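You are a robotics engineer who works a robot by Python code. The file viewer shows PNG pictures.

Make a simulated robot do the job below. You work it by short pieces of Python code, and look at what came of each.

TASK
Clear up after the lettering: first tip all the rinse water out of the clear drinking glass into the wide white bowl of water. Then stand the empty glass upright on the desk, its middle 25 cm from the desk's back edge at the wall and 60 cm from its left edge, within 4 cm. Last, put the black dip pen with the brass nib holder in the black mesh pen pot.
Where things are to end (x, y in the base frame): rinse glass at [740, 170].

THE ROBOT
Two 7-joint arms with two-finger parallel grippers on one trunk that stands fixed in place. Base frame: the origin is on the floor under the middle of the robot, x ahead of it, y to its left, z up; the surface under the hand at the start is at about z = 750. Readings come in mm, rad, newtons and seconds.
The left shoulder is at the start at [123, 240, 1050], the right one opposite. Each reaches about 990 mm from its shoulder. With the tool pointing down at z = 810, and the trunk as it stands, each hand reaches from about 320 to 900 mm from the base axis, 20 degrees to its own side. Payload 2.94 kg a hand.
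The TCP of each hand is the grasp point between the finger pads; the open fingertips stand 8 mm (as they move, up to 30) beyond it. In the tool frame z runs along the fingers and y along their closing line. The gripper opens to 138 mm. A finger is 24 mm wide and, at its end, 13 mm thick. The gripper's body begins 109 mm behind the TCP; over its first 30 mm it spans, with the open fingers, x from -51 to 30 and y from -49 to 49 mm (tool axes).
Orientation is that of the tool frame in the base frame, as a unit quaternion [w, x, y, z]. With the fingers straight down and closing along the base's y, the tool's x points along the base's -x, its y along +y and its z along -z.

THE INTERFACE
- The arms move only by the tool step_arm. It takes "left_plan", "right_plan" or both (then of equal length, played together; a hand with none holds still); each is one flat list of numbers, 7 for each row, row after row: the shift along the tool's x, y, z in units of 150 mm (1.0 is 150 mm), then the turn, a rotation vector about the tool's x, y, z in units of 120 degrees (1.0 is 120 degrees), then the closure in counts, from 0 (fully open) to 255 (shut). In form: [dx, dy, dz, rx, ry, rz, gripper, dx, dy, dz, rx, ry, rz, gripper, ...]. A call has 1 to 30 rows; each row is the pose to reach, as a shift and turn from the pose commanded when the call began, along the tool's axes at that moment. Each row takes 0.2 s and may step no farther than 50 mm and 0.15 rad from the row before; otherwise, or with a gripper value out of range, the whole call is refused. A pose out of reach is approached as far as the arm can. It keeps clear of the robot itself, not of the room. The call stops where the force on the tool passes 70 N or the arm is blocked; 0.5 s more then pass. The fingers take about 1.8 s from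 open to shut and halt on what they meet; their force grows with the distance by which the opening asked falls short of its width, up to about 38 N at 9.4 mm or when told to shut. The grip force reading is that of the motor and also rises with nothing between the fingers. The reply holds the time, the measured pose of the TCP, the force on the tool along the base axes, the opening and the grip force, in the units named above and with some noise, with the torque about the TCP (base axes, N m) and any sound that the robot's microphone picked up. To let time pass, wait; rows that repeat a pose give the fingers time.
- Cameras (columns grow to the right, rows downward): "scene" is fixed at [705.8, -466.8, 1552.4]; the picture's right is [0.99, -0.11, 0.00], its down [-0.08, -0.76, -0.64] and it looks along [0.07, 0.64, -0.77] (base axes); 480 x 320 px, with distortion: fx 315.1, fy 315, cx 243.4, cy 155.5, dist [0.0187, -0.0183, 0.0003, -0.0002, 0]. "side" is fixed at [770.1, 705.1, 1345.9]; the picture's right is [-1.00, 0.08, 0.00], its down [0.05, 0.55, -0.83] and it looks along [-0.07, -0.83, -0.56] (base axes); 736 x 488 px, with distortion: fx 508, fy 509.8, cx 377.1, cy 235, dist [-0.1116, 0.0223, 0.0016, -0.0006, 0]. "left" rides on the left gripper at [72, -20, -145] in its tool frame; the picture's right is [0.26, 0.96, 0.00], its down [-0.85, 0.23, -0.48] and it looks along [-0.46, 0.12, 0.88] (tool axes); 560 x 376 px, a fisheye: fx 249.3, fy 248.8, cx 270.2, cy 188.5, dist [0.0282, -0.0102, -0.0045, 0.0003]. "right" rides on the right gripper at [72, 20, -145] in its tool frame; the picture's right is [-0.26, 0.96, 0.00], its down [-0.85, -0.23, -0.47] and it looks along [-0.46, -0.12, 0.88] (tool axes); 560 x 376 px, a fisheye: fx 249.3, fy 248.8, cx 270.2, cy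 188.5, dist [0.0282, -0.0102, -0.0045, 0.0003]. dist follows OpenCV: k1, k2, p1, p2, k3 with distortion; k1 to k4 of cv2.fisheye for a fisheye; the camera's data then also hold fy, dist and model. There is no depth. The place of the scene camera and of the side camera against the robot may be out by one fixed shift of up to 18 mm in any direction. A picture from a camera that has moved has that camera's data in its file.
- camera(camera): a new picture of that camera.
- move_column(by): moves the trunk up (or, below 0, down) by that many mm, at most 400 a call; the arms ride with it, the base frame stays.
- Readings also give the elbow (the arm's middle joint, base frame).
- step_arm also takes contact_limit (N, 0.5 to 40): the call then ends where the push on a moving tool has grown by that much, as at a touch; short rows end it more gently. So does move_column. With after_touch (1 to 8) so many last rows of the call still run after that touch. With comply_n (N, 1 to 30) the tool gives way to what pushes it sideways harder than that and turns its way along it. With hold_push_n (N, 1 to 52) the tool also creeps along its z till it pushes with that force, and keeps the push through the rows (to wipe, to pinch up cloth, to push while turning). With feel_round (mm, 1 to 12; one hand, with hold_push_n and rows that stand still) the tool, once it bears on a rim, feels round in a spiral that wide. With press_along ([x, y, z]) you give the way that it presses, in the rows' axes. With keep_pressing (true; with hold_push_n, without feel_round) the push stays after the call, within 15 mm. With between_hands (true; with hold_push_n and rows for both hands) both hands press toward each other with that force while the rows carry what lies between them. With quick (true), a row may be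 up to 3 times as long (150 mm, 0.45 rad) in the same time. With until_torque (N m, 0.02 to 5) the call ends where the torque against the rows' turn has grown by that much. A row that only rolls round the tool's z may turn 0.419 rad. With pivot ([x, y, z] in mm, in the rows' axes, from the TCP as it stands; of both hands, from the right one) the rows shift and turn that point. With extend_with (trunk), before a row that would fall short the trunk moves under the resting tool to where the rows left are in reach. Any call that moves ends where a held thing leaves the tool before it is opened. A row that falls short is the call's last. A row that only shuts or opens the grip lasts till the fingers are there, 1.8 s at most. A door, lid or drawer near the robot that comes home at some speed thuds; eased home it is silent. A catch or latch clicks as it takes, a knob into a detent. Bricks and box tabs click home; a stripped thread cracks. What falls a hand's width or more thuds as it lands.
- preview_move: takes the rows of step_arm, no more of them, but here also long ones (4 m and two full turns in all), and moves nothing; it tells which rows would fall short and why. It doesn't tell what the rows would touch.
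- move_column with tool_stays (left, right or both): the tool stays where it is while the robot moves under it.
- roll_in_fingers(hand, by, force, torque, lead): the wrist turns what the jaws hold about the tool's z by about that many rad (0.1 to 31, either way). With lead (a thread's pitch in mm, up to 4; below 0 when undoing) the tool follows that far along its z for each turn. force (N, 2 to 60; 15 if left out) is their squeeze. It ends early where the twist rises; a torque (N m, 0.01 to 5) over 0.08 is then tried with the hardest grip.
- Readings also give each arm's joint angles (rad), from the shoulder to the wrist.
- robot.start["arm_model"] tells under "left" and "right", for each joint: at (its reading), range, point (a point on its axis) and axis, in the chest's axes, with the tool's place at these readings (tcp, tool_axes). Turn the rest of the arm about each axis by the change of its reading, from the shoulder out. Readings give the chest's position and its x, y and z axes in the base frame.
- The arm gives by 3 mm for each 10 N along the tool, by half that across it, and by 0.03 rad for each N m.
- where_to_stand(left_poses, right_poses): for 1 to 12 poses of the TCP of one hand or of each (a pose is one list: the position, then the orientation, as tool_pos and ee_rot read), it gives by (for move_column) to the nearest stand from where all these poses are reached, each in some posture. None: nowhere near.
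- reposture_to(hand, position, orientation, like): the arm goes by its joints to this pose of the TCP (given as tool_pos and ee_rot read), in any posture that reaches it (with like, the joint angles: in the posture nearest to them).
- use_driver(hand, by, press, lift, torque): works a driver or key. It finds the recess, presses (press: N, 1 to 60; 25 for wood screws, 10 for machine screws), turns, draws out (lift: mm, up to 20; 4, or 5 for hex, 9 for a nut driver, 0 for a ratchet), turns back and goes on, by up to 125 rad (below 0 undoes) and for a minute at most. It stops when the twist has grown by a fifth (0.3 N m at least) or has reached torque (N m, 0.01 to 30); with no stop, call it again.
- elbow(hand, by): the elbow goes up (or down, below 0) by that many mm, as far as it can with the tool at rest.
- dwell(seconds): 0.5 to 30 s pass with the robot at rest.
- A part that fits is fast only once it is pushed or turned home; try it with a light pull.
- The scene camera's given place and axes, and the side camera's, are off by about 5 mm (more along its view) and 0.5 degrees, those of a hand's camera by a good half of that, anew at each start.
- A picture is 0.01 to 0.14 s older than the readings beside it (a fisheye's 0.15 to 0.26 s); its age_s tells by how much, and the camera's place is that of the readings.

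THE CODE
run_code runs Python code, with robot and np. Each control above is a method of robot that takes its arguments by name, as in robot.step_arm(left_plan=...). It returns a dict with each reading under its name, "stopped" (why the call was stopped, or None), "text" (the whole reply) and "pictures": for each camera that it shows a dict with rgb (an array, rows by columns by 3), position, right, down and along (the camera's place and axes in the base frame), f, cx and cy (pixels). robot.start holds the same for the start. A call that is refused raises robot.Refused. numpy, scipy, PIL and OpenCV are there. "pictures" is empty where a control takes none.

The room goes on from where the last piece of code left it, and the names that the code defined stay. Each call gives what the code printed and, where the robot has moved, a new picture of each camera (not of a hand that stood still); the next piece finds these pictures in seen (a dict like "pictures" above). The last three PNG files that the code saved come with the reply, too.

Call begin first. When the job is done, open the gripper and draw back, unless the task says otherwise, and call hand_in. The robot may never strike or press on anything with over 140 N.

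Request:
begin()

```text
The code runs in /workdir/runs/start0.
time: 0.0
left_tool_pos: [638.3, 304.3, 1097.1]
left_ee_rot: [0.001, 0.001, 1.0, 0.0]
left_wrist_force: [0.1, 0.0, -0.3]
left_torque: [0.02, 0.01, 0.03]
left_finger_gap: 138.0
left_grasp_force: 0.1
left_joint angles: [2.019, 1.257, -1.107, 1.564, 1.972, -2.011, 0.887]
left_elbow: [368.9, 483.9, 1196.8]
right_tool_pos: [611.1, -231.7, 1144.3]
right_ee_rot: [-0.001, 0.0, 1.0, 0.0]
right_wrist_force: [0.1, 0.4, 0.3]
right_torque: [0.0, 0.01, 0.0]
right_finger_gap: 138.1
right_grasp_force: 0.0
right_joint angles: [2.234, 1.15, -1.395, 1.187, -1.175, 2.011, -2.536]
right_elbow: [376.2, -436.6, 1244.2]
trunk travel left (down, up): [-200.0, 534.0]
chest position: [77.2, -0.0, 1029.1]
chest axes: [[0.9763, -0.0002, -0.2166], [0.0002, 1.0, 0.0], [0.2166, 0.0, 0.9763]]
at 0 s; pictures: scene, right, left, side
```

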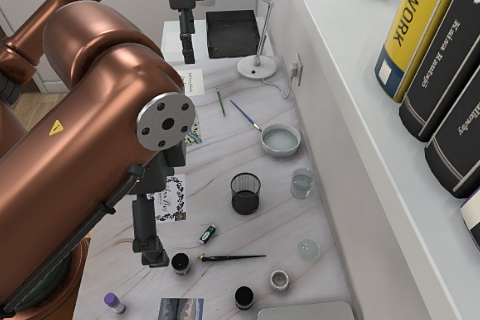

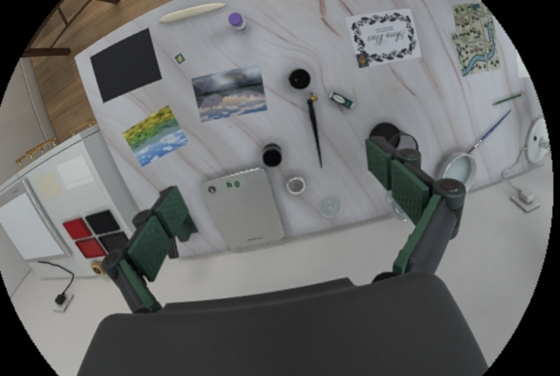

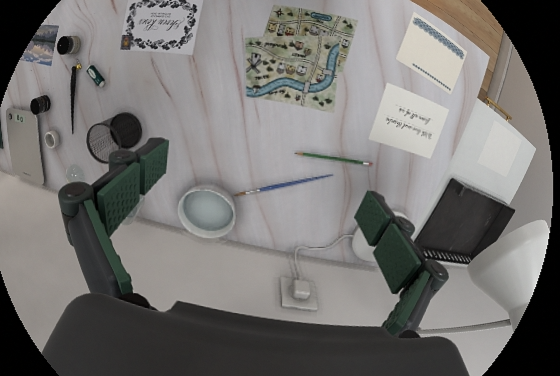

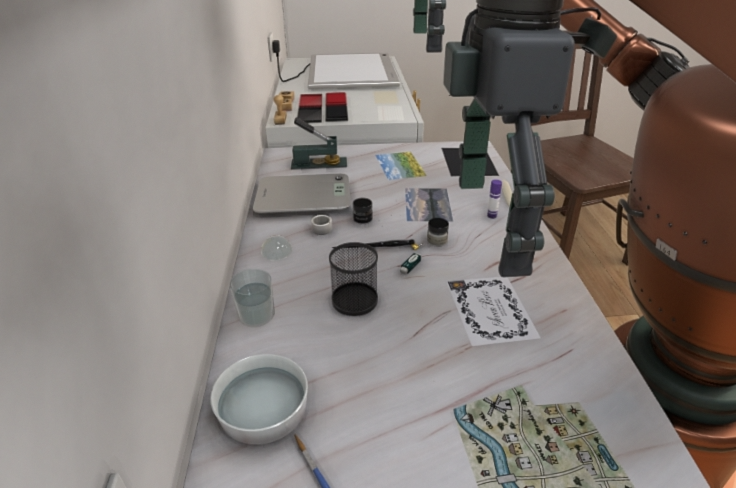

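```python
import json, cv2
from PIL import Image
print(robot.start.keys())
for k,v in robot.start['pictures'].items():
    print(k,{a:(b if a!='rgb' else b.shape) for a,b in v.items()})
print(robot.start['arm_model'])
P=robot.start['pictures']
def save(img,name,box=None,s=3):
    if box: img=img[box[1]:box[3],box[0]:box[2]]
    Image.fromarray(cv2.resize(np.asarray(img,np.uint8),None,fx=s,fy=s,interpolation=cv2.INTER_CUBIC)).save(name)
save(P['scene']['rgb'],'a.png',s=3)
save(P['side']['rgb'],'b.png',(180,130,540,488),s=3)
```

```text
dict_keys(['stopped', 'text', 'time', 'left_tool_pos', 'left_ee_rot', 'left_wrist_force', 'left_torque', 'left_finger_gap', 'left_grasp_force', 'left_joint angles', 'left_elbow', 'right_tool_pos', 'right_ee_rot', 'right_wrist_force', 'right_torque', 'right_finger_gap', 'right_grasp_force', 'right_joint angles', 'right_elbow', 'trunk travel left (down, up)', 'chest position', 'chest axes', 'pictures', 'arm_model'])
scene {'position': array([ 705.8, -466.8, 1552.4]), 'right': array([ 0.9944, -0.1052,  0.    ]), 'down': array([-0.0807, -0.7629, -0.6415]), 'along': array([ 0.0675,  0.6379, -0.7672]), 'f': 315.1, 'cx': 243.4, 'cy': 155.5, 'fy': 315.0, 'dist': array([ 0.0187, -0.0183,  0.0003, -0.0002,  0.    ]), 'model': 'radial', 'age_s': 0.033, 'rgb': (320, 480, 3)}
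right {'position': array([ 539.9, -213.4, 1290.9]), 'right': array([2.624e-01, 9.649e-01, 2.000e-04]), 'down': array([ 0.8494, -0.2311,  0.4745]), 'along': array([ 0.458 , -0.1243, -0.8802]), 'f': 249.3, 'cx': 270.2, 'cy': 188.5, 'fy': 248.8, 'dist': array([ 0.0282, -0.0102, -0.0045,  0.0003]), 'model': 'fisheye', 'age_s': 0.224, 'rgb': (376, 560, 3)}
left {'position': array([ 566.5,  284.9, 1242.8]), 'right': array([-2.633e-01,  9.647e-01,  6.000e-04]), 'down': array([0.8488, 0.2313, 0.4755]), 'along': array([ 0.4586,  0.1257, -0.8797]), 'f': 249.3, 'cx': 270.2, 'cy': 188.5, 'fy': 248.8, 'dist': array([ 0.0282, -0.0102, -0.0045,  0.0003]), 'model': 'fisheye', 'age_s': 0.219, 'rgb': (376, 560, 3)}
side {'position': array([ 770.1,  705.1, 1345.9]), 'right': array([-0.9965,  0.0834,  0.    ]), 'down': array([ 0.0464,  0.5542, -0.8311]), 'along': array([-0.0693, -0.8282, -0.5561]), 'f': 508.0, 'cx': 377.1, 'cy': 235.0, 'fy': 509.8, 'dist': array([-0.1116,  0.0223,  0.0016, -0.0006,  0.    ]), 'model': 'radial', 'age_s': 0.029, 'rgb': (488, 736, 3)}
{'left': {'at': [2.01882, 1.25699, -1.10584, 1.56469, 1.97222, -2.0101, 0.88593], 'range': [[-1.15192, 2.96706], [-0.40143, 2.56563], [-2.56563, 2.56563], [0.03491, 2.51327], [-2.86234, 2.86234], [-2.00713, 2.00713], [-3.00197, 3.00197]], 'point': [[19.5, 174.9, 0.0], [39.2, 239.6, 30.0], [97.5, 319.0, 83.9], [248.2, 482.0, 226.8], [316.2, 427.1, 301.5], [475.5, 304.0, 439.3], [487.4, 304.0, 385.6]], 'axis': [[0.0001, -0.9553, -0.2956], [-0.4336, -0.2664, 0.8608], [-0.5189, -0.7072, -0.4802], [0.7179, -0.0556, -0.6939], [-0.4672, 0.7005, -0.5395], [-0.7556, -0.6332, -0.1678], [-0.2169, 0.0001, 0.9762]], 'slides': [False, False, False, False, False, False, False], 'tcp': [531.2, 303.9, 188.4], 'tool_axes': [[-0.9762, -0.0009, -0.2169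], [-0.0008, 1.0, -0.0003], [0.2169, -0.0001, -0.9762]]}, 'right': {'at': [2.23332, 1.14947, -1.39399, 1.18665, -1.17408, 2.00992, -2.53631], 'range': [[-1.15192, 2.96706], [-0.40143, 2.56563], [-2.56563, 2.56563], [0.03491, 2.51327], [-2.86234, 2.86234], [-2.00713, 2.00713], [-3.00197, 3.00197]], 'point': [[19.5, -175.0, 0.0], [36.7, -238.5, 33.7], [95.2, -305.6, 102.3], [246.6, -436.9, 274.1], [326.5, -407.0, 351.3], [439.3, -232.2, 478.8], [451.2, -232.2, 425.1]], 'axis': [[-0.0001, -0.9554, 0.2955], [0.6155, -0.233, -0.7529], [0.5204, -0.5973, 0.6102], [-0.71, 0.0943, 0.6978], [0.6348, 0.5146, 0.5764], [-0.5554, 0.8225, -0.1225], [0.2162, 0.0005, -0.9764]], 'slides': [False, False, False, False, False, False, False], 'tcp': [494.8, -232.1, 227.8], 'tool_axes': [[-0.9764, 0.0004, -0.2162], [0.0002, 1.0, 0.0006], [0.2162, 0.0005, -0.9764]]}}
at 0 s; pictures: a.png, b.png
```

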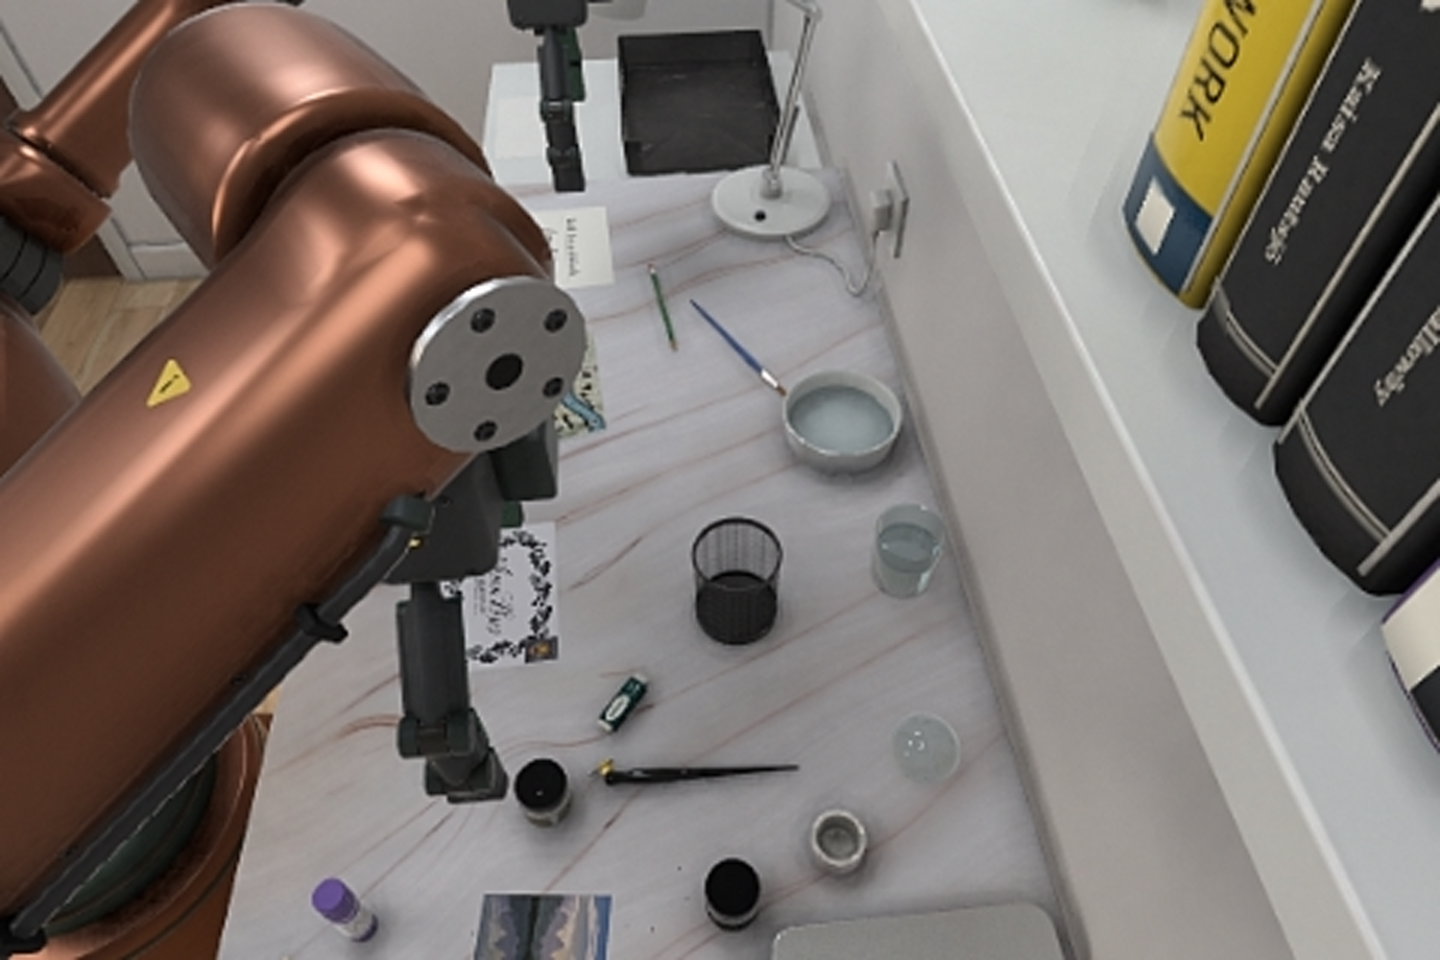

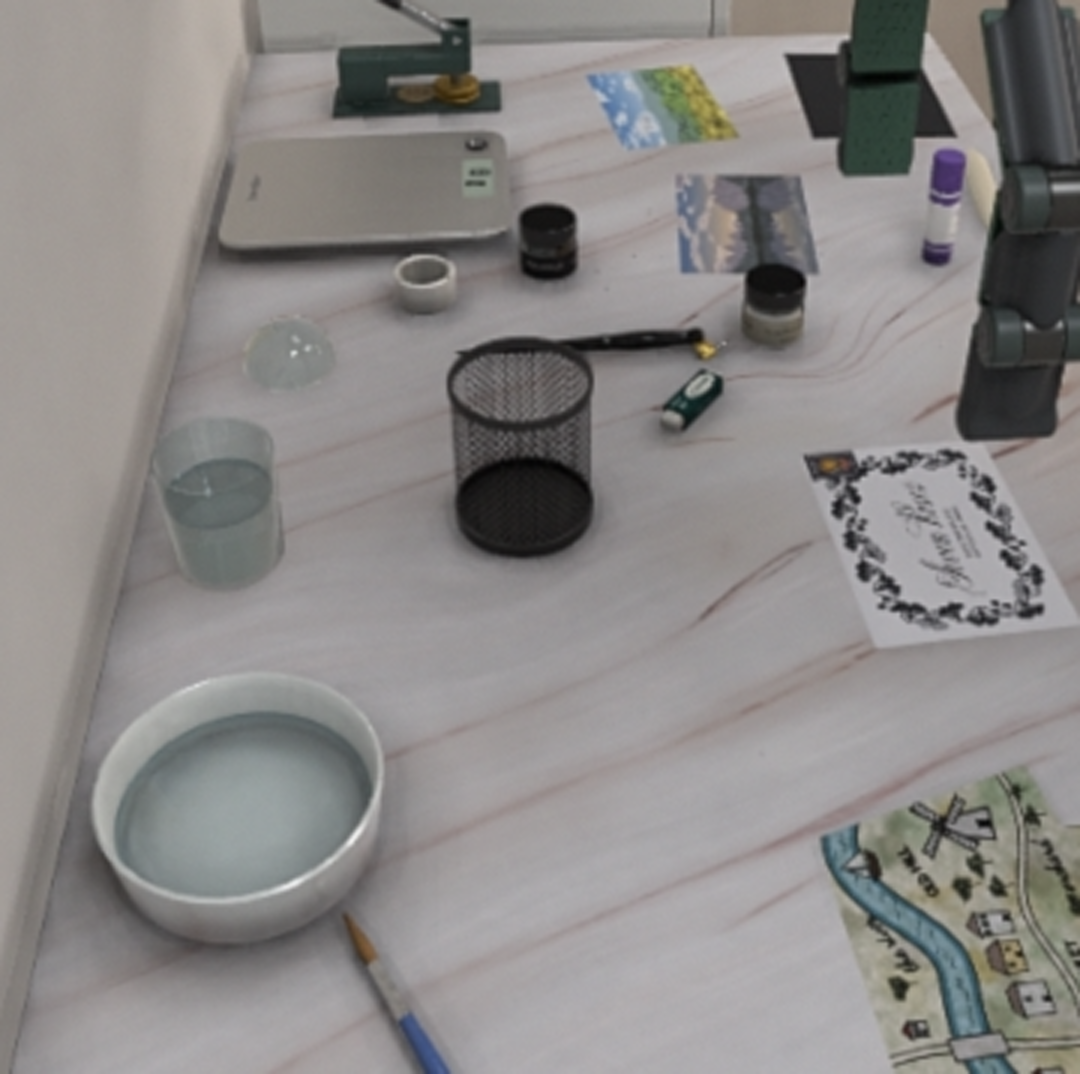

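```python
from scipy.spatial.transform import Rotation as Rot
from scipy.optimize import least_squares
np.set_printoptions(precision=1,suppress=True)
def Kof(c): return np.array([[c['f'],0,c['cx']],[0,c.get('fy',c['f']),c['cy']],[0,0,1.]])
def Rof(c): return np.array([c['right'],c['down'],c['along']]).T
def ray(c,u,v):
    p=np.array([[[u,v]]],float)
    if c['model']=='fisheye': n=cv2.fisheye.undistortPoints(p,Kof(c),np.array(c['dist'],float))[0,0]
    else: n=cv2.undistortPoints(p,Kof(c),np.array(c['dist'],float))[0,0]
    d=Rof(c)@np.array([n[0],n[1],1]); return np.array(c['position'],float),d/np.linalg.norm(d)
def onz(c,u,v,z=750):
    o,d=ray(c,u,v); return o+d*(z-o[2])/d[2]
def proj(c,X):
    X=np.atleast_2d(np.array(X,float)); q=(X-c['position'])@Rof(c)
    if c['model']=='fisheye':
        r=np.hypot(q[:,0],q[:,1]); th=np.arctan2(r,q[:,2]); k=c['dist']
        td=th*(1+k[0]*th**2+k[1]*th**4+k[2]*th**6+k[3]*th**8)
        return np.c_[c['f']*td*q[:,0]/r+c['cx'],c['fy']*td*q[:,1]/r+c['cy']]
    return cv2.projectPoints(q,np.zeros(3),np.zeros(3),Kof(c),np.array(c['dist'],float))[0][:,0]
def tri(*obs):
    A=np.zeros((3,3));b=np.zeros(3);rs=[]
    for c,u,v in obs:
        o,d=ray(c,u,v);M=np.eye(3)-np.outer(d,d);A+=M;b+=M@o;rs.append((o,M))
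    X=np.linalg.solve(A,b); return X,[round(float(np.linalg.norm(M@(X-o))),1) for o,M in rs]
sc,sd=P['scene'],P['side']
S=lambda u,v:(sc,(u+.5)/3-.5,(v+.5)/3-.5)
D=lambda u,v:(sd,180+(u+.5)/3-.5,130+(v+.5)/3-.5)
print('bowl rim',tri(S(842,408),D(240,788)))
print('glass rim',tri(S(910,529),D(214,456)))
print('glass base',tri(S(903,572),D(230,550)))
print('pot rim',tri(S(737,552),D(520,382)))
print('pot base',tri(S(737,608),D(524,505)))
print('pen tail',tri(S(798,767),D(457,354)))
print('pen brass',tri(S(606,767),D(706,350)))
print('brush tip',tri(S(786,394),D(346,914)))
print('card corner',tri(S(558,662),D(805,454)))
for p in [(20,1060),(100,660),(200,300),(250,60)]: print('wall',onz(*D(*p)))
for p in [(1060,950),(960,560),(860,230),(838,170)]: print('wall',onz(*S(*p)))
print('front',onz(*S(222,950)),onz(*S(275,700)), 'left edge',onz(*S(560,183)))
save(P['left']['rgb'],'a.png',s=2.5);save(P['right']['rgb'],'b.png',s=2.5)
```

```text
bowl rim (array([898.9, 241.8, 786.5]), [6.0, 6.0])
glass rim (array([926.7,  44.5, 823.5]), [4.4, 4.4])
glass base (array([928.6,  42.3, 752.9]), [5.2, 5.2])
pot rim (array([757.9,  21.2, 845.4]), [4.8, 4.8])
pot base (array([758. ,  18.5, 753.7]), [4.9, 4.9])
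pen tail (array([ 794.8, -144.8,  749.9]), [3.7, 3.7])
pen brass (array([ 627.7, -128.3,  754.1]), [4.5, 4.5])
brush tip (array([847.7, 295.1, 761.3]), [3.0, 3.0])
card corner (array([582.8, -18.5, 749.2]), [5.9, 5.9])
wall [979.8 351.  750. ]
wall [984.5 122.7 750. ]
wall [ 975.4 -226.7  750. ]
wall [ 983.3 -643.8  750. ]
wall [ 978.  -309.8  750. ]
wall [995.9  53.3 750. ]
wall [1001.1  612.2  750. ]
wall [996.7 761.6 750. ]
front [ 334.2 -241.5  750. ] [332.4 -31.3 750. ] left edge [582.9 771.1 750. ]
at 0 s; pictures: a.png, b.png
```

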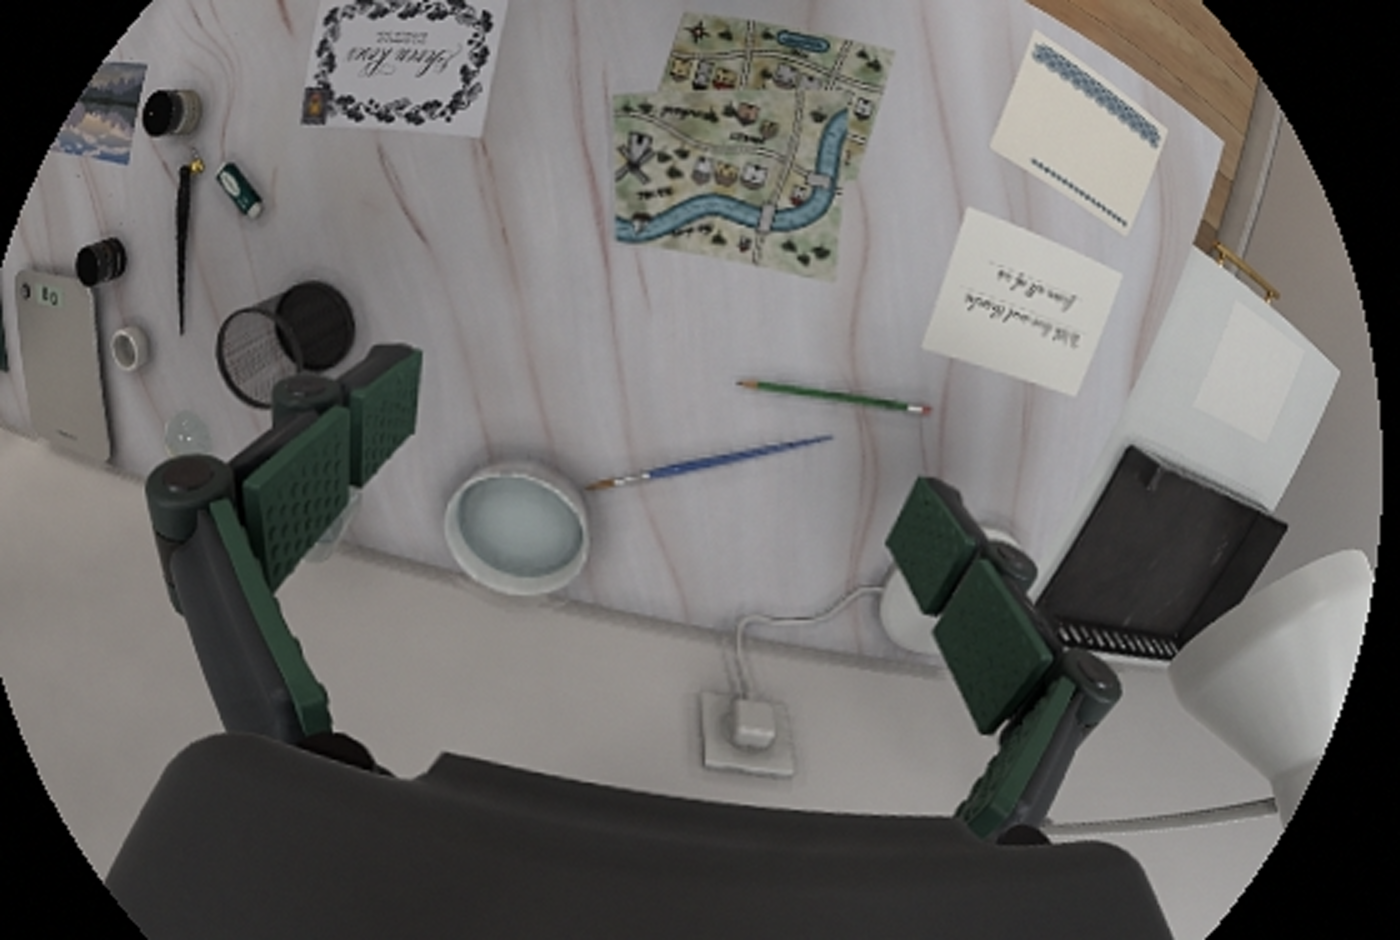

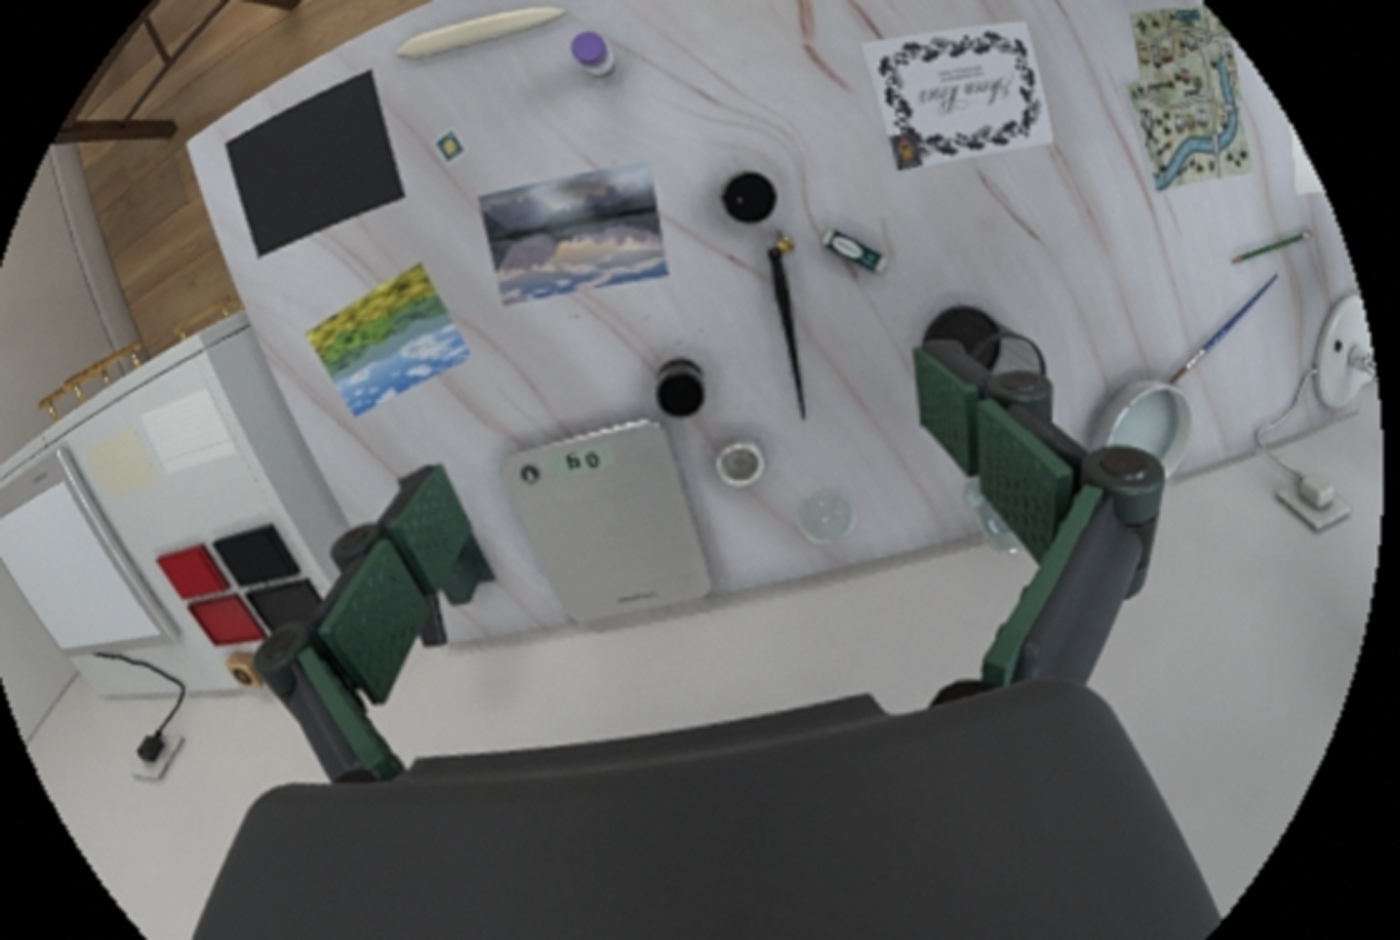

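```python
AM=robot.start['arm_model']; last=robot.start
def chest(r=None):
    r=r or last
    return np.array(r['chest position'],float),np.array(r['chest axes'],float).T
def fk(h,q,r=None,pts=False):
    m=AM[h];R=np.eye(3);t=np.zeros(3);out=[]
    for i in range(7):
        p=np.array(m['point'][i]);a=np.array(m['axis'][i]);a=a/np.linalg.norm(a)
        out.append(R@p+t)
        Ri=Rot.from_rotvec(a*(q[i]-m['at'][i])).as_matrix()
        t=t+R@(p-Ri@p);R=R@Ri
    cp,cR=chest(r)
    T=cp+cR@(R@np.array(m['tcp'])+t);Rt=cR@R@np.array(m['tool_axes']).T
    if pts: return T,Rt,np.array([cp+cR@o for o in out])
    return T,Rt
def q2R(q): return Rot.from_quat([q[1],q[2],q[3],q[0]]).as_matrix()
def R2q(R):
    q=Rot.from_matrix(R).as_quat(); return [float(q[3]),float(q[0]),float(q[1]),float(q[2])]
def ik(h,p,R,q0,w=3.):
    lo,hi=np.array(AM[h]['range']).T
    q0=np.clip(q0,lo+.021,hi-.021)
    def f(q):
        T,Rt=fk(h,q); return np.r_[T-p,200*Rot.from_matrix(Rt@R.T).as_rotvec(),w*(q-q0)]
    s=least_squares(f,q0,bounds=(lo+.02,hi-.02)); return s.x,np.linalg.norm(s.fun[:6])
def side(psi,pitch,roll=0):
    psi,pitch,roll=np.radians([psi,pitch,roll])
    z=np.array([np.cos(psi)*np.cos(pitch),np.sin(psi)*np.cos(pitch),-np.sin(pitch)])
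    x=np.array([np.cos(psi)*np.sin(pitch),np.sin(psi)*np.sin(pitch),np.cos(pitch)])
    return np.array([x,np.cross(z,x),z]).T@Rot.from_rotvec([0,0,roll]).as_matrix()
np.set_printoptions(precision=2,suppress=True)
print(fk('left',last['left_joint angles'],pts=True))
rng=np.random.default_rng(0)
lo,hi=np.array(AM['left']['range']).T
for i in range(14):
    q,e=ik('left',np.array([928,43,790.]),side(-30,28),rng.uniform(lo,hi),w=.3)
    if e<2: print(q,fk('left',q,pts=True)[2][[3,5]].round())
# shelf edge
for z in (1200,1300,1400): print(onz(*S(1380,960),z),onz(*S(900,20),z))
L=lambda u,v:(P['left'],(u+.5)/2.5-.5,(v+.5)/2.5-.5)
Rr=lambda u,v:(P['right'],(u+.5)/2.5-.5,(v+.5)/2.5-.5)
print('card',tri(L(301,124),Rr(897,169)),'pen tail',tri(L(182,334),Rr(804,420)),'brass',tri(L(196,167),Rr(785,244)),'brush',tri(L(586,490),Rr(1170,383)),tri(L(833,437),Rr(1277,275)))
print('wall',onz(*L(600,612)),onz(*L(900,675)),onz(*Rr(850,575)),'left edge',onz(*L(1222,142)),onz(*L(1130,400)))
```

```text
(array([ 636.67,  304.28, 1097.76]), array([[-1., -0., -0.],
       [-0.,  1.,  0.],
       [ 0.,  0., -1.]]), array([[  96.27,  174.9 , 1024.88],
       [ 122.02,  239.59, 1049.9 ],
       [ 190.62,  318.98, 1089.91],
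       [ 368.74,  481.94, 1196.78],
       [ 451.39,  427.08, 1254.9 ],
       [ 636.92,  304.1 , 1354.78],
       [ 636.85,  304.16, 1299.78]]))
[ 1.74  0.75 -1.96  1.14 -0.39 -0.12 -0.73] [[ 480.  357. 1050.]
 [ 731.  156.  911.]]
[ 1.09  0.36 -0.19  1.06 -2.38  0.8  -0.29] [[426. 303. 826.]
 [731. 156. 911.]]
[ 1.07  0.01  0.4   1.12 -2.73  0.99 -0.67] [[404. 197. 793.]
 [731. 156. 911.]]
[ 1.07  0.27 -0.04  1.08 -2.47  0.86 -0.39] [[420. 278. 811.]
 [731. 156. 911.]]
[ 1.86 -0.38  2.21  1.29  2.83  0.99 -1.74] [[415.  13. 986.]
 [731. 156. 911.]]
[ 1.58  0.75 -1.47  1.02 -1.75  0.25  0.29] [[ 475.  368. 1011.]
 [ 731.  156.  911.]]
[ 1.73  0.74 -1.79  1.02 -1.57  0.1   0.35] [[ 482.  352. 1052.]
 [ 731.  156.  911.]]
[ 1.17  0.52 -0.51  1.05 -2.2   0.66 -0.12] [[441. 343. 866.]
 [731. 156. 911.]]
[ 931.84 -412.32 1200.  ] [ 920.3   276.43 1200.  ]
[ 867.7  -427.78 1300.  ] [ 859.44   65.53 1300.  ]
[ 803.55 -443.24 1400.  ] [ 798.57 -145.38 1400.  ]
card (array([586.46, -30.03, 752.48]), [1.4, 1.4]) pen tail (array([ 797.92, -157.37,  754.91]), [1.4, 1.4]) brass (array([ 630.94, -141.99,  757.44]), [1.6, 1.6]) brush (array([858.29, 280.25, 753.69]), [2.5, 2.5]) (array([752.96, 481.83, 746.6 ]), [0.7, 0.7])
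wall [1005.51  322.24  750.  ] [1020.21  686.94  750.  ] [ 999.57 -136.12  750.  ] left edge [333.8  768.92 750.  ] [622.48 776.69 750.  ]
at 0 s; pictures: none, as the robot has not moved
```

```python
q0=np.array(last['left_joint angles'])
for p in ([720,200,1000.],[700,220,1020.],[740,170,960.]):
    q,e=ik('left',np.array(p),side(-25,35),np.array([1.5,0.9,-1.3,1.6,-1.75,0.5,0.2]),w=1)
    print(p,q,e,fk('left',q,pts=True)[2][[3,5]].round())
    for s in np.linspace(0,1,7):
        T,Rt,pp=fk('left',q0+s*(q-q0),pts=True); print('   ',T.round(),Rt[:,2],pp[5].round())
print(robot.where_to_stand(left_poses=[[932,31,790]+R2q(side(-30,28)),[880,180,860]+R2q(side(-10,20,-135))])['text'])
```

```text
[720, 200, 1000.0] [ 1.67  1.5  -1.16  1.88 -1.72  0.79  0.52] 0.005784505103470018 [[ 308.  556. 1132.]
 [ 529.  289. 1147.]]
    [ 637.  304. 1098.] [-0.  0. -1.] [ 637.  304. 1355.]
    [ 787.  349. 1163.] [ 0.64  0.11 -0.76] [ 622.  321. 1358.]
    [ 847.  351. 1310.] [ 0.98  0.13 -0.16] [ 596.  318. 1350.]
    [ 805.  257. 1410.] [ 0.92 -0.18  0.34] [ 567.  303. 1324.]
    [ 729.  127. 1357.] [ 0.72 -0.62  0.31] [ 544.  286. 1276.]
    [ 697.   87. 1173.] [ 0.65 -0.75 -0.16] [ 531.  279. 1214.]
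    [ 720.  200. 1000.] [ 0.74 -0.35 -0.57] [ 529.  289. 1147.]
[700, 220, 1020.0] [ 1.67  1.58 -1.14  1.92 -1.64  0.79  0.46] 0.004655620098082523 [[ 280.  569. 1140.]
 [ 509.  309. 1167.]]
    [ 637.  304. 1098.] [-0.  0. -1.] [ 637.  304. 1355.]
    [ 783.  353. 1164.] [ 0.64  0.1  -0.76] [ 618.  326. 1360.]
    [ 840.  362. 1312.] [ 0.98  0.13 -0.16] [ 589.  329. 1355.]
    [ 795.  276. 1418.] [ 0.93 -0.16  0.33] [ 557.  318. 1332.]
    [ 719.  150. 1372.] [ 0.73 -0.6   0.33] [ 530.  304. 1289.]
    [ 684.  108. 1194.] [ 0.66 -0.74 -0.14] [ 514.  298. 1230.]
    [ 700.  220. 1020.] [ 0.74 -0.35 -0.57] [ 509.  309. 1167.]
[740, 170, 960.0] [ 1.63  1.39 -1.17  1.86 -1.86  0.77  0.62] 0.008361371787532032 [[ 342.  538. 1113.]
 [ 549.  259. 1107.]]
    [ 637.  304. 1098.] [-0.  0. -1.] [ 637.  304. 1355.]
    [ 792.  344. 1160.] [ 0.65  0.12 -0.75] [ 627.  313. 1353.]
    [ 856.  336. 1303.] [ 0.98  0.13 -0.15] [ 604.  303. 1340.]
    [ 815.  228. 1394.] [ 0.92 -0.2   0.34] [ 579.  280. 1307.]
    [ 739.   91. 1326.] [ 0.7  -0.65  0.29] [ 559.  259. 1251.]
    [ 708.   54. 1132.] [ 0.62 -0.76 -0.19] [ 548.  249. 1180.]
    [740. 170. 960.] [ 0.74 -0.35 -0.57] [ 549.  259. 1107.]
by: -100.0
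at 0 s; pictures: scene, side
```

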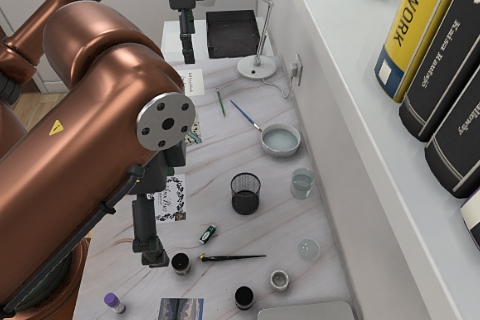

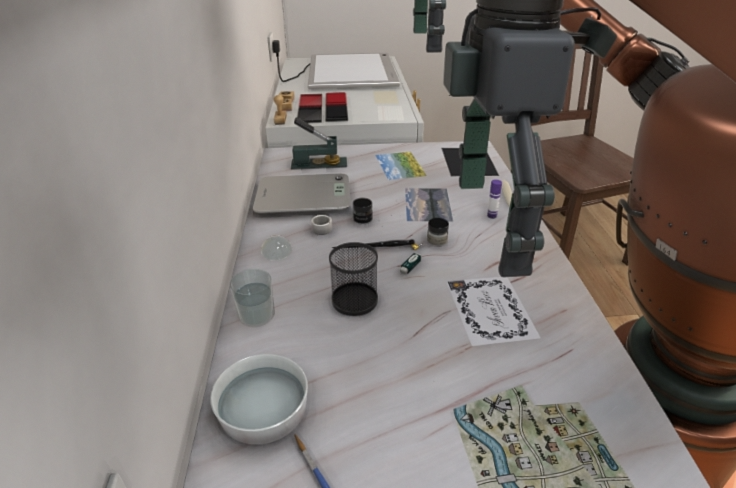

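```python
GR={'left':0,'right':0}
def pose(h): return np.array(last[h+'_tool_pos'],float),q2R(last[h+'_ee_rot'])
def rows_for(h,wps,g=None,step=30,astep=0.1,start=None):
    p0,R0=start or pose(h); pc,Rc=p0,R0; rows=[]; g=GR[h] if g is None else g
    prev=np.zeros(3)
    for p,R in wps:
        p=np.array(p,float); rv=Rot.from_matrix(Rc.T@R).as_rotvec()
        n=max(1,int(np.ceil(max(np.linalg.norm(p-pc)/step,np.linalg.norm(rv)/astep)-1e-6)))
        for i in range(1,n+1):
            pi=pc+(p-pc)*i/n; Ri=Rc@Rot.from_rotvec(rv*i/n).as_matrix()
            rows.append(list(R0.T@(pi-p0)/150)+list(Rot.from_matrix(R0.T@Ri).as_rotvec()/np.radians(120))+[g])
        pc,Rc=p,R
    return rows
def flat(rows): return [float(x) for r in rows for x in r]
def rep(h):
    r=last;p,R=pose(h)
    print(h,'t',r['time'],'stop',r['stopped'],'p',p,'z',R[:,2],'x',R[:,0],'F',r[h+'_wrist_force'],'T',r[h+'_torque'],'gap',r[h+'_finger_gap'],r[h+'_grasp_force'],'q',r[h+'_joint angles'],'chest',r['chest position'])
    for l in r['text'].split('\n'):
        if any(w in l.lower() for w in ('sound','short','heard','reach')): print('  !!',l)
def upd(r):
    global last
    last={**last,**r}; return r
def go(h,wps,g=None,step=30,astep=0.1,hold=0,**kw):
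    rows=rows_for(h,wps,g,step,astep); rows+= [rows[-1]]*hold
    assert len(rows)<=30,len(rows)
    r=upd(robot.step_arm(**{h+'_plan':flat(rows)},**kw))
    if g is not None: GR[h]=g
    rep(h); return r
def pv(h,wps,step=45,astep=0.14):
    rows=rows_for(h,wps,None,step,astep); print(len(rows),robot.preview_move(**{h+'_plan':flat(rows)})['text'])
pv('left',[([620,280,1020],side(90,90)),([620,260,1000],side(10,80))])
```

```text
23 every row is in reach
at 0 s; pictures: scene, side
```

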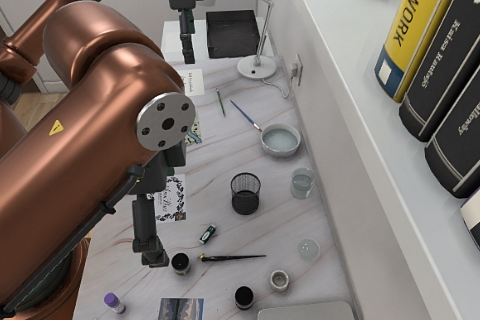

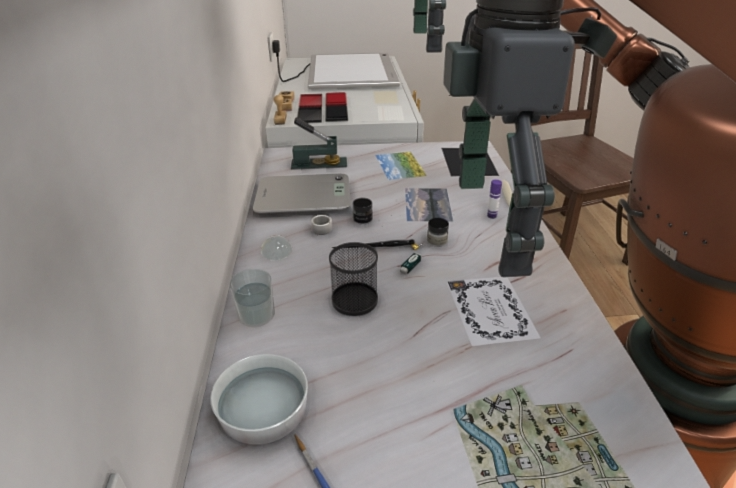

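```python
go('left',[([620,280,1020],side(90,90)),([620,260,1000],side(10,80))],step=45,astep=0.13)
pv('left',[([760,150,950],side(-20,50))])
```

```text
left t 5.3 stop None p [ 619.5  259.1 1000.3] z [ 0.17  0.04 -0.98] x [0.97 0.17 0.17] F [0.1, 0.1, -1.3] T [-0.01, 0.01, 0.03] gap 138.0 0.1 q [1.845, 1.347, -1.065, 2.005, 1.82, -1.751, -1.852] chest [80.3, 0.3, 1026.6]
6 every row is in reach
at 5 s; pictures: scene, left, side
```

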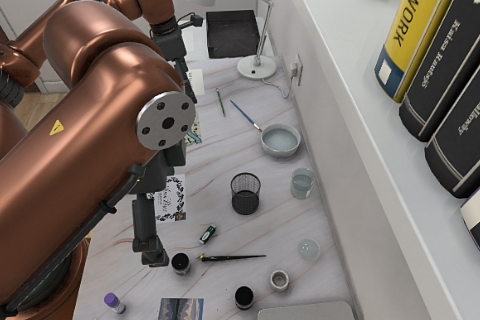

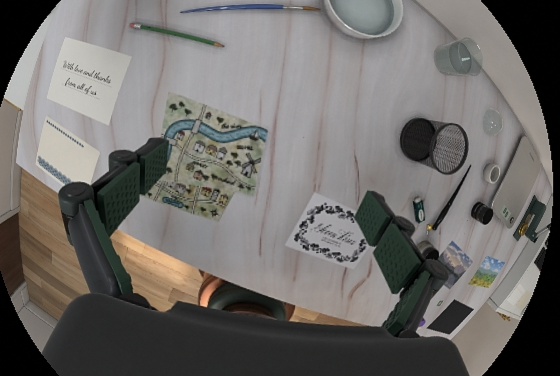

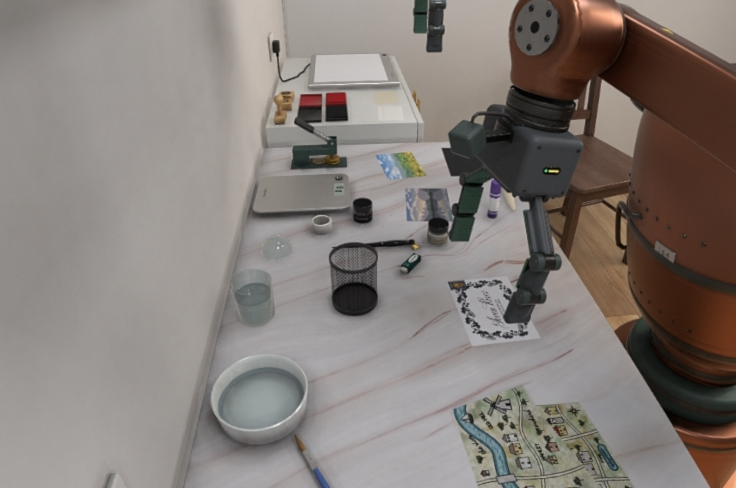

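```python
V=[seen['left']]
go('left',[([790,150,930],side(-15,45))],hold=2)
def cam(n): return robot.camera(camera=n)['pictures'][n]
V.append(cam('left')); save(V[-1]['rgb'],'a.png',s=2.5)
```

```text
left t 7.4 stop None p [789.6 149.8 930.2] z [ 0.68 -0.18 -0.71] x [ 0.69 -0.18  0.7 ] F [0.2, 0.4, -0.5] T [0.01, -0.01, 0.02] gap 138.0 0.0 q [1.59, 1.145, -1.187, 1.981, 0.993, -1.134, -2.056] chest [79.9, -0.0, 1026.9]
at 7 s; pictures: scene, left, side, a.png
```

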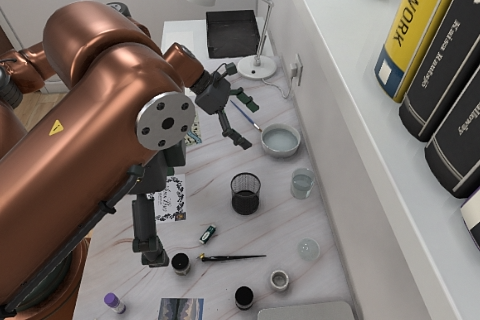

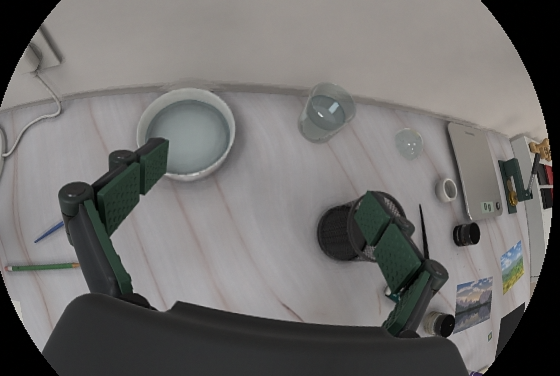

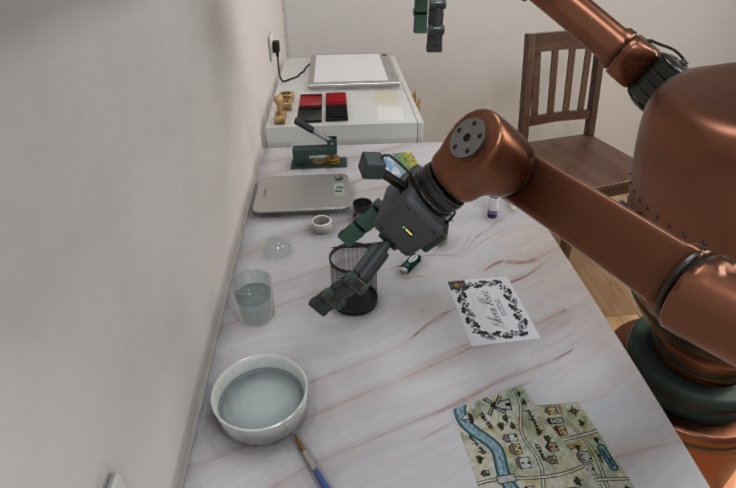

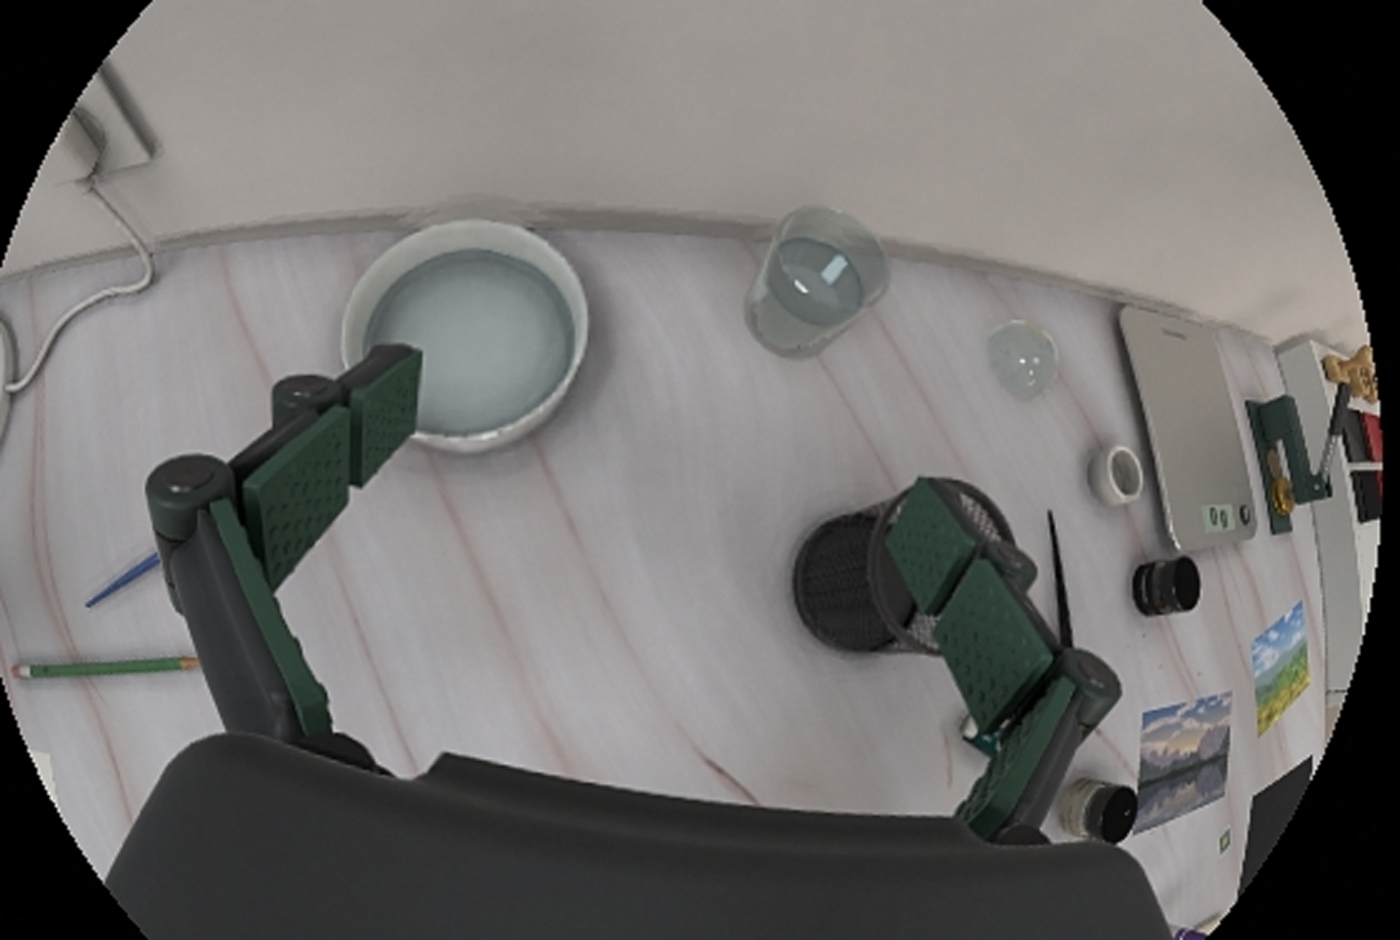

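```python
go('left',[([820,130,885],side(-35,28))],g=85,hold=3)
V.append(cam('left')); save(V[-1]['rgb'],'a.png',s=2.5)
```

```text
left t 9.4 stop None p [820.1 130.3 885.3] z [ 0.73 -0.5  -0.46] x [ 0.38 -0.27  0.89] F [-0.2, 0.0, 0.1] T [0.03, 0.0, -0.02] gap 92.2 0.0 q [1.318, 1.164, -1.161, 1.89, 0.691, -0.532, -2.255] chest [80.0, 0.1, 1026.8]
at 9 s; pictures: scene, left, side, a.png
```

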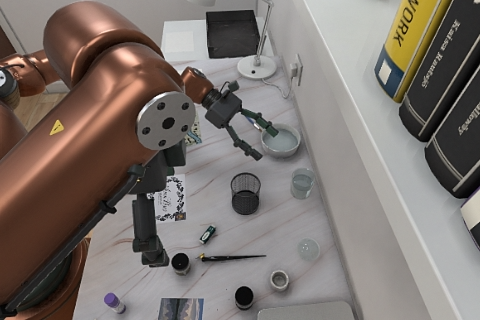

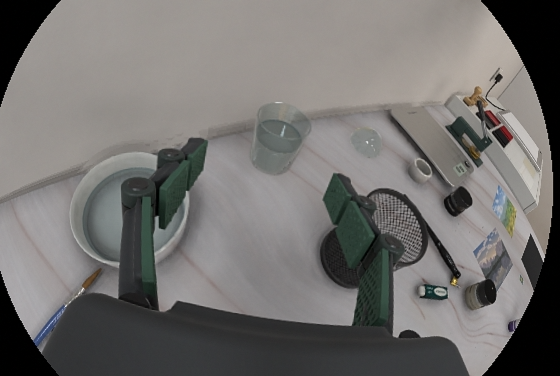

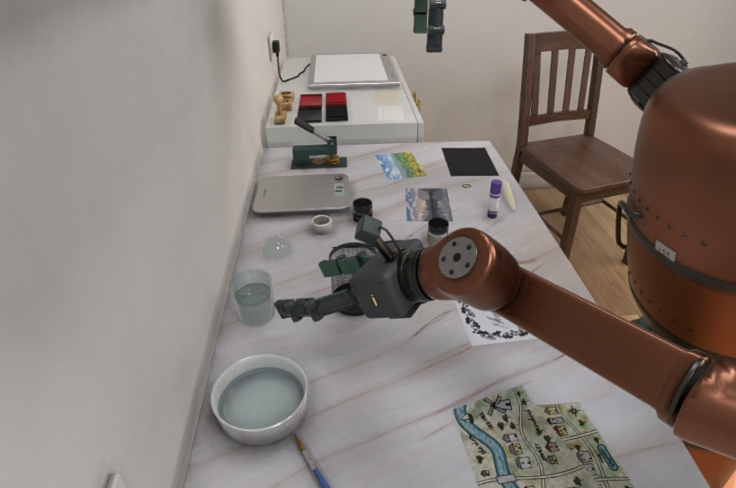

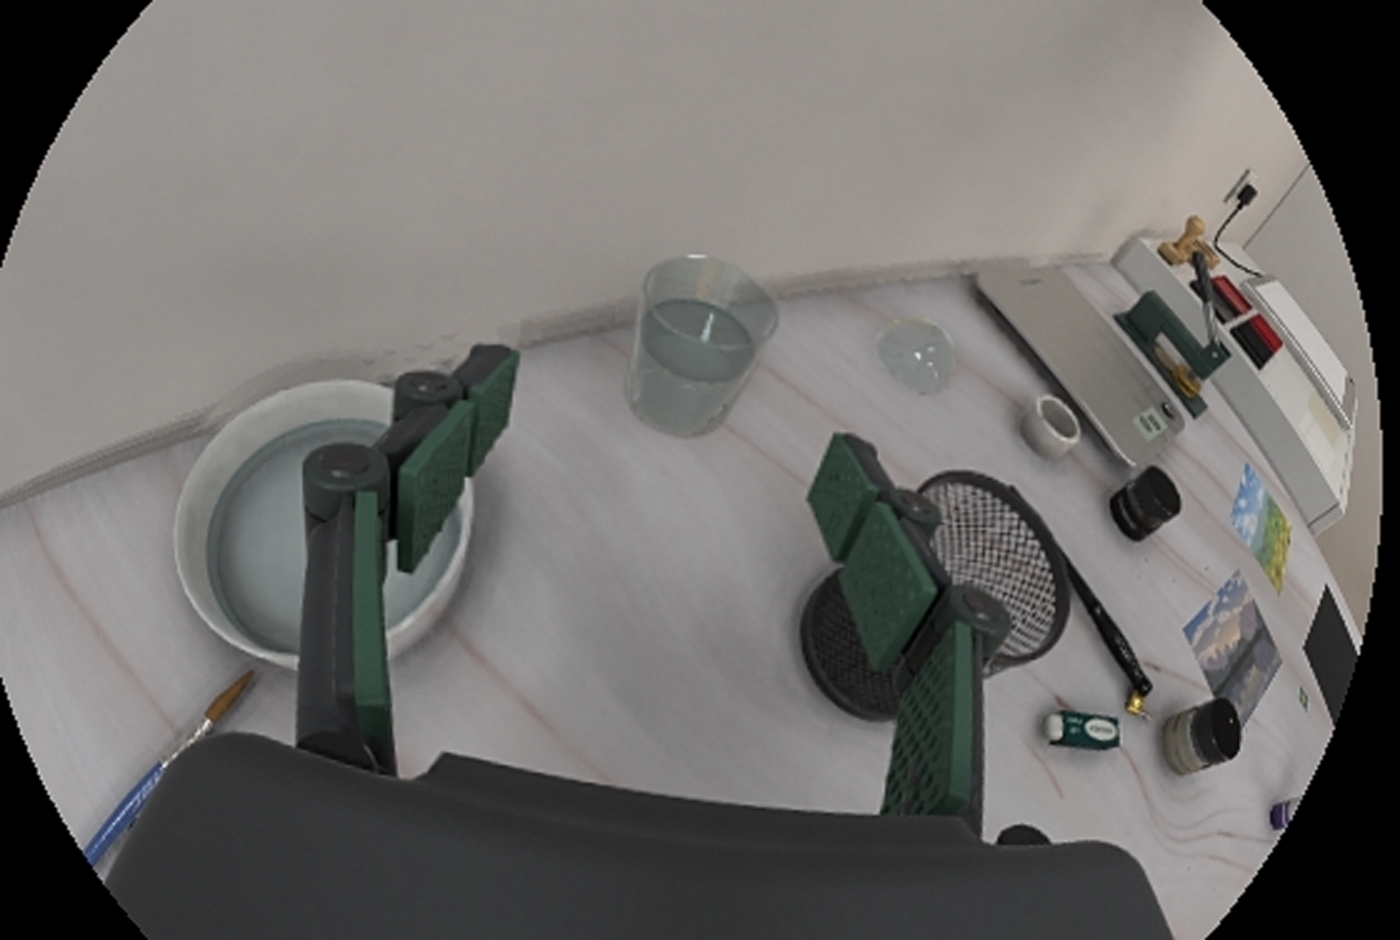

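```python
def circ(c,r,n=60): 
    t=np.linspace(0,2*np.pi,n); return np.c_[c[0]+r*np.cos(t),c[1]+r*np.sin(t),np.full(n,c[2])]
def crop(c,X,half=45,s=7,curves=(),enh=True):
    u,v=proj(c,X)[0]; u0,v0=int(u-half),int(v-half)
    im=cv2.copyMakeBorder(np.asarray(c['rgb'],np.uint8),200,200,200,200,cv2.BORDER_REPLICATE)[v0+200:v0+200+2*half,u0+200:u0+200+2*half].astype(float)
    if enh:
        a,b=np.percentile(im,[1,99.5]); im=np.clip((im-a)/(b-a)*255,0,255)
    im=cv2.resize(im.astype(np.uint8),None,fx=s,fy=s,interpolation=cv2.INTER_CUBIC)
    for cv in curves:
        for p in (proj(c,cv)-[u0,v0]+.5)*s-.5: cv2.circle(im,(int(round(p[0])),int(round(p[1]))),1,(255,0,0),-1)
    return im,(u0,v0,s)
ims=[crop(c,[932,31,790],half=45,s=6) for c in V]
Image.fromarray(np.hstack([i[0] for i in ims])).save('a.png'); meta=[i[1] for i in ims]; print(meta)
```

```text
[(409, 2, 6), (279, 71, 6), (235, 92, 6)]
at 9 s; pictures: a.png
```

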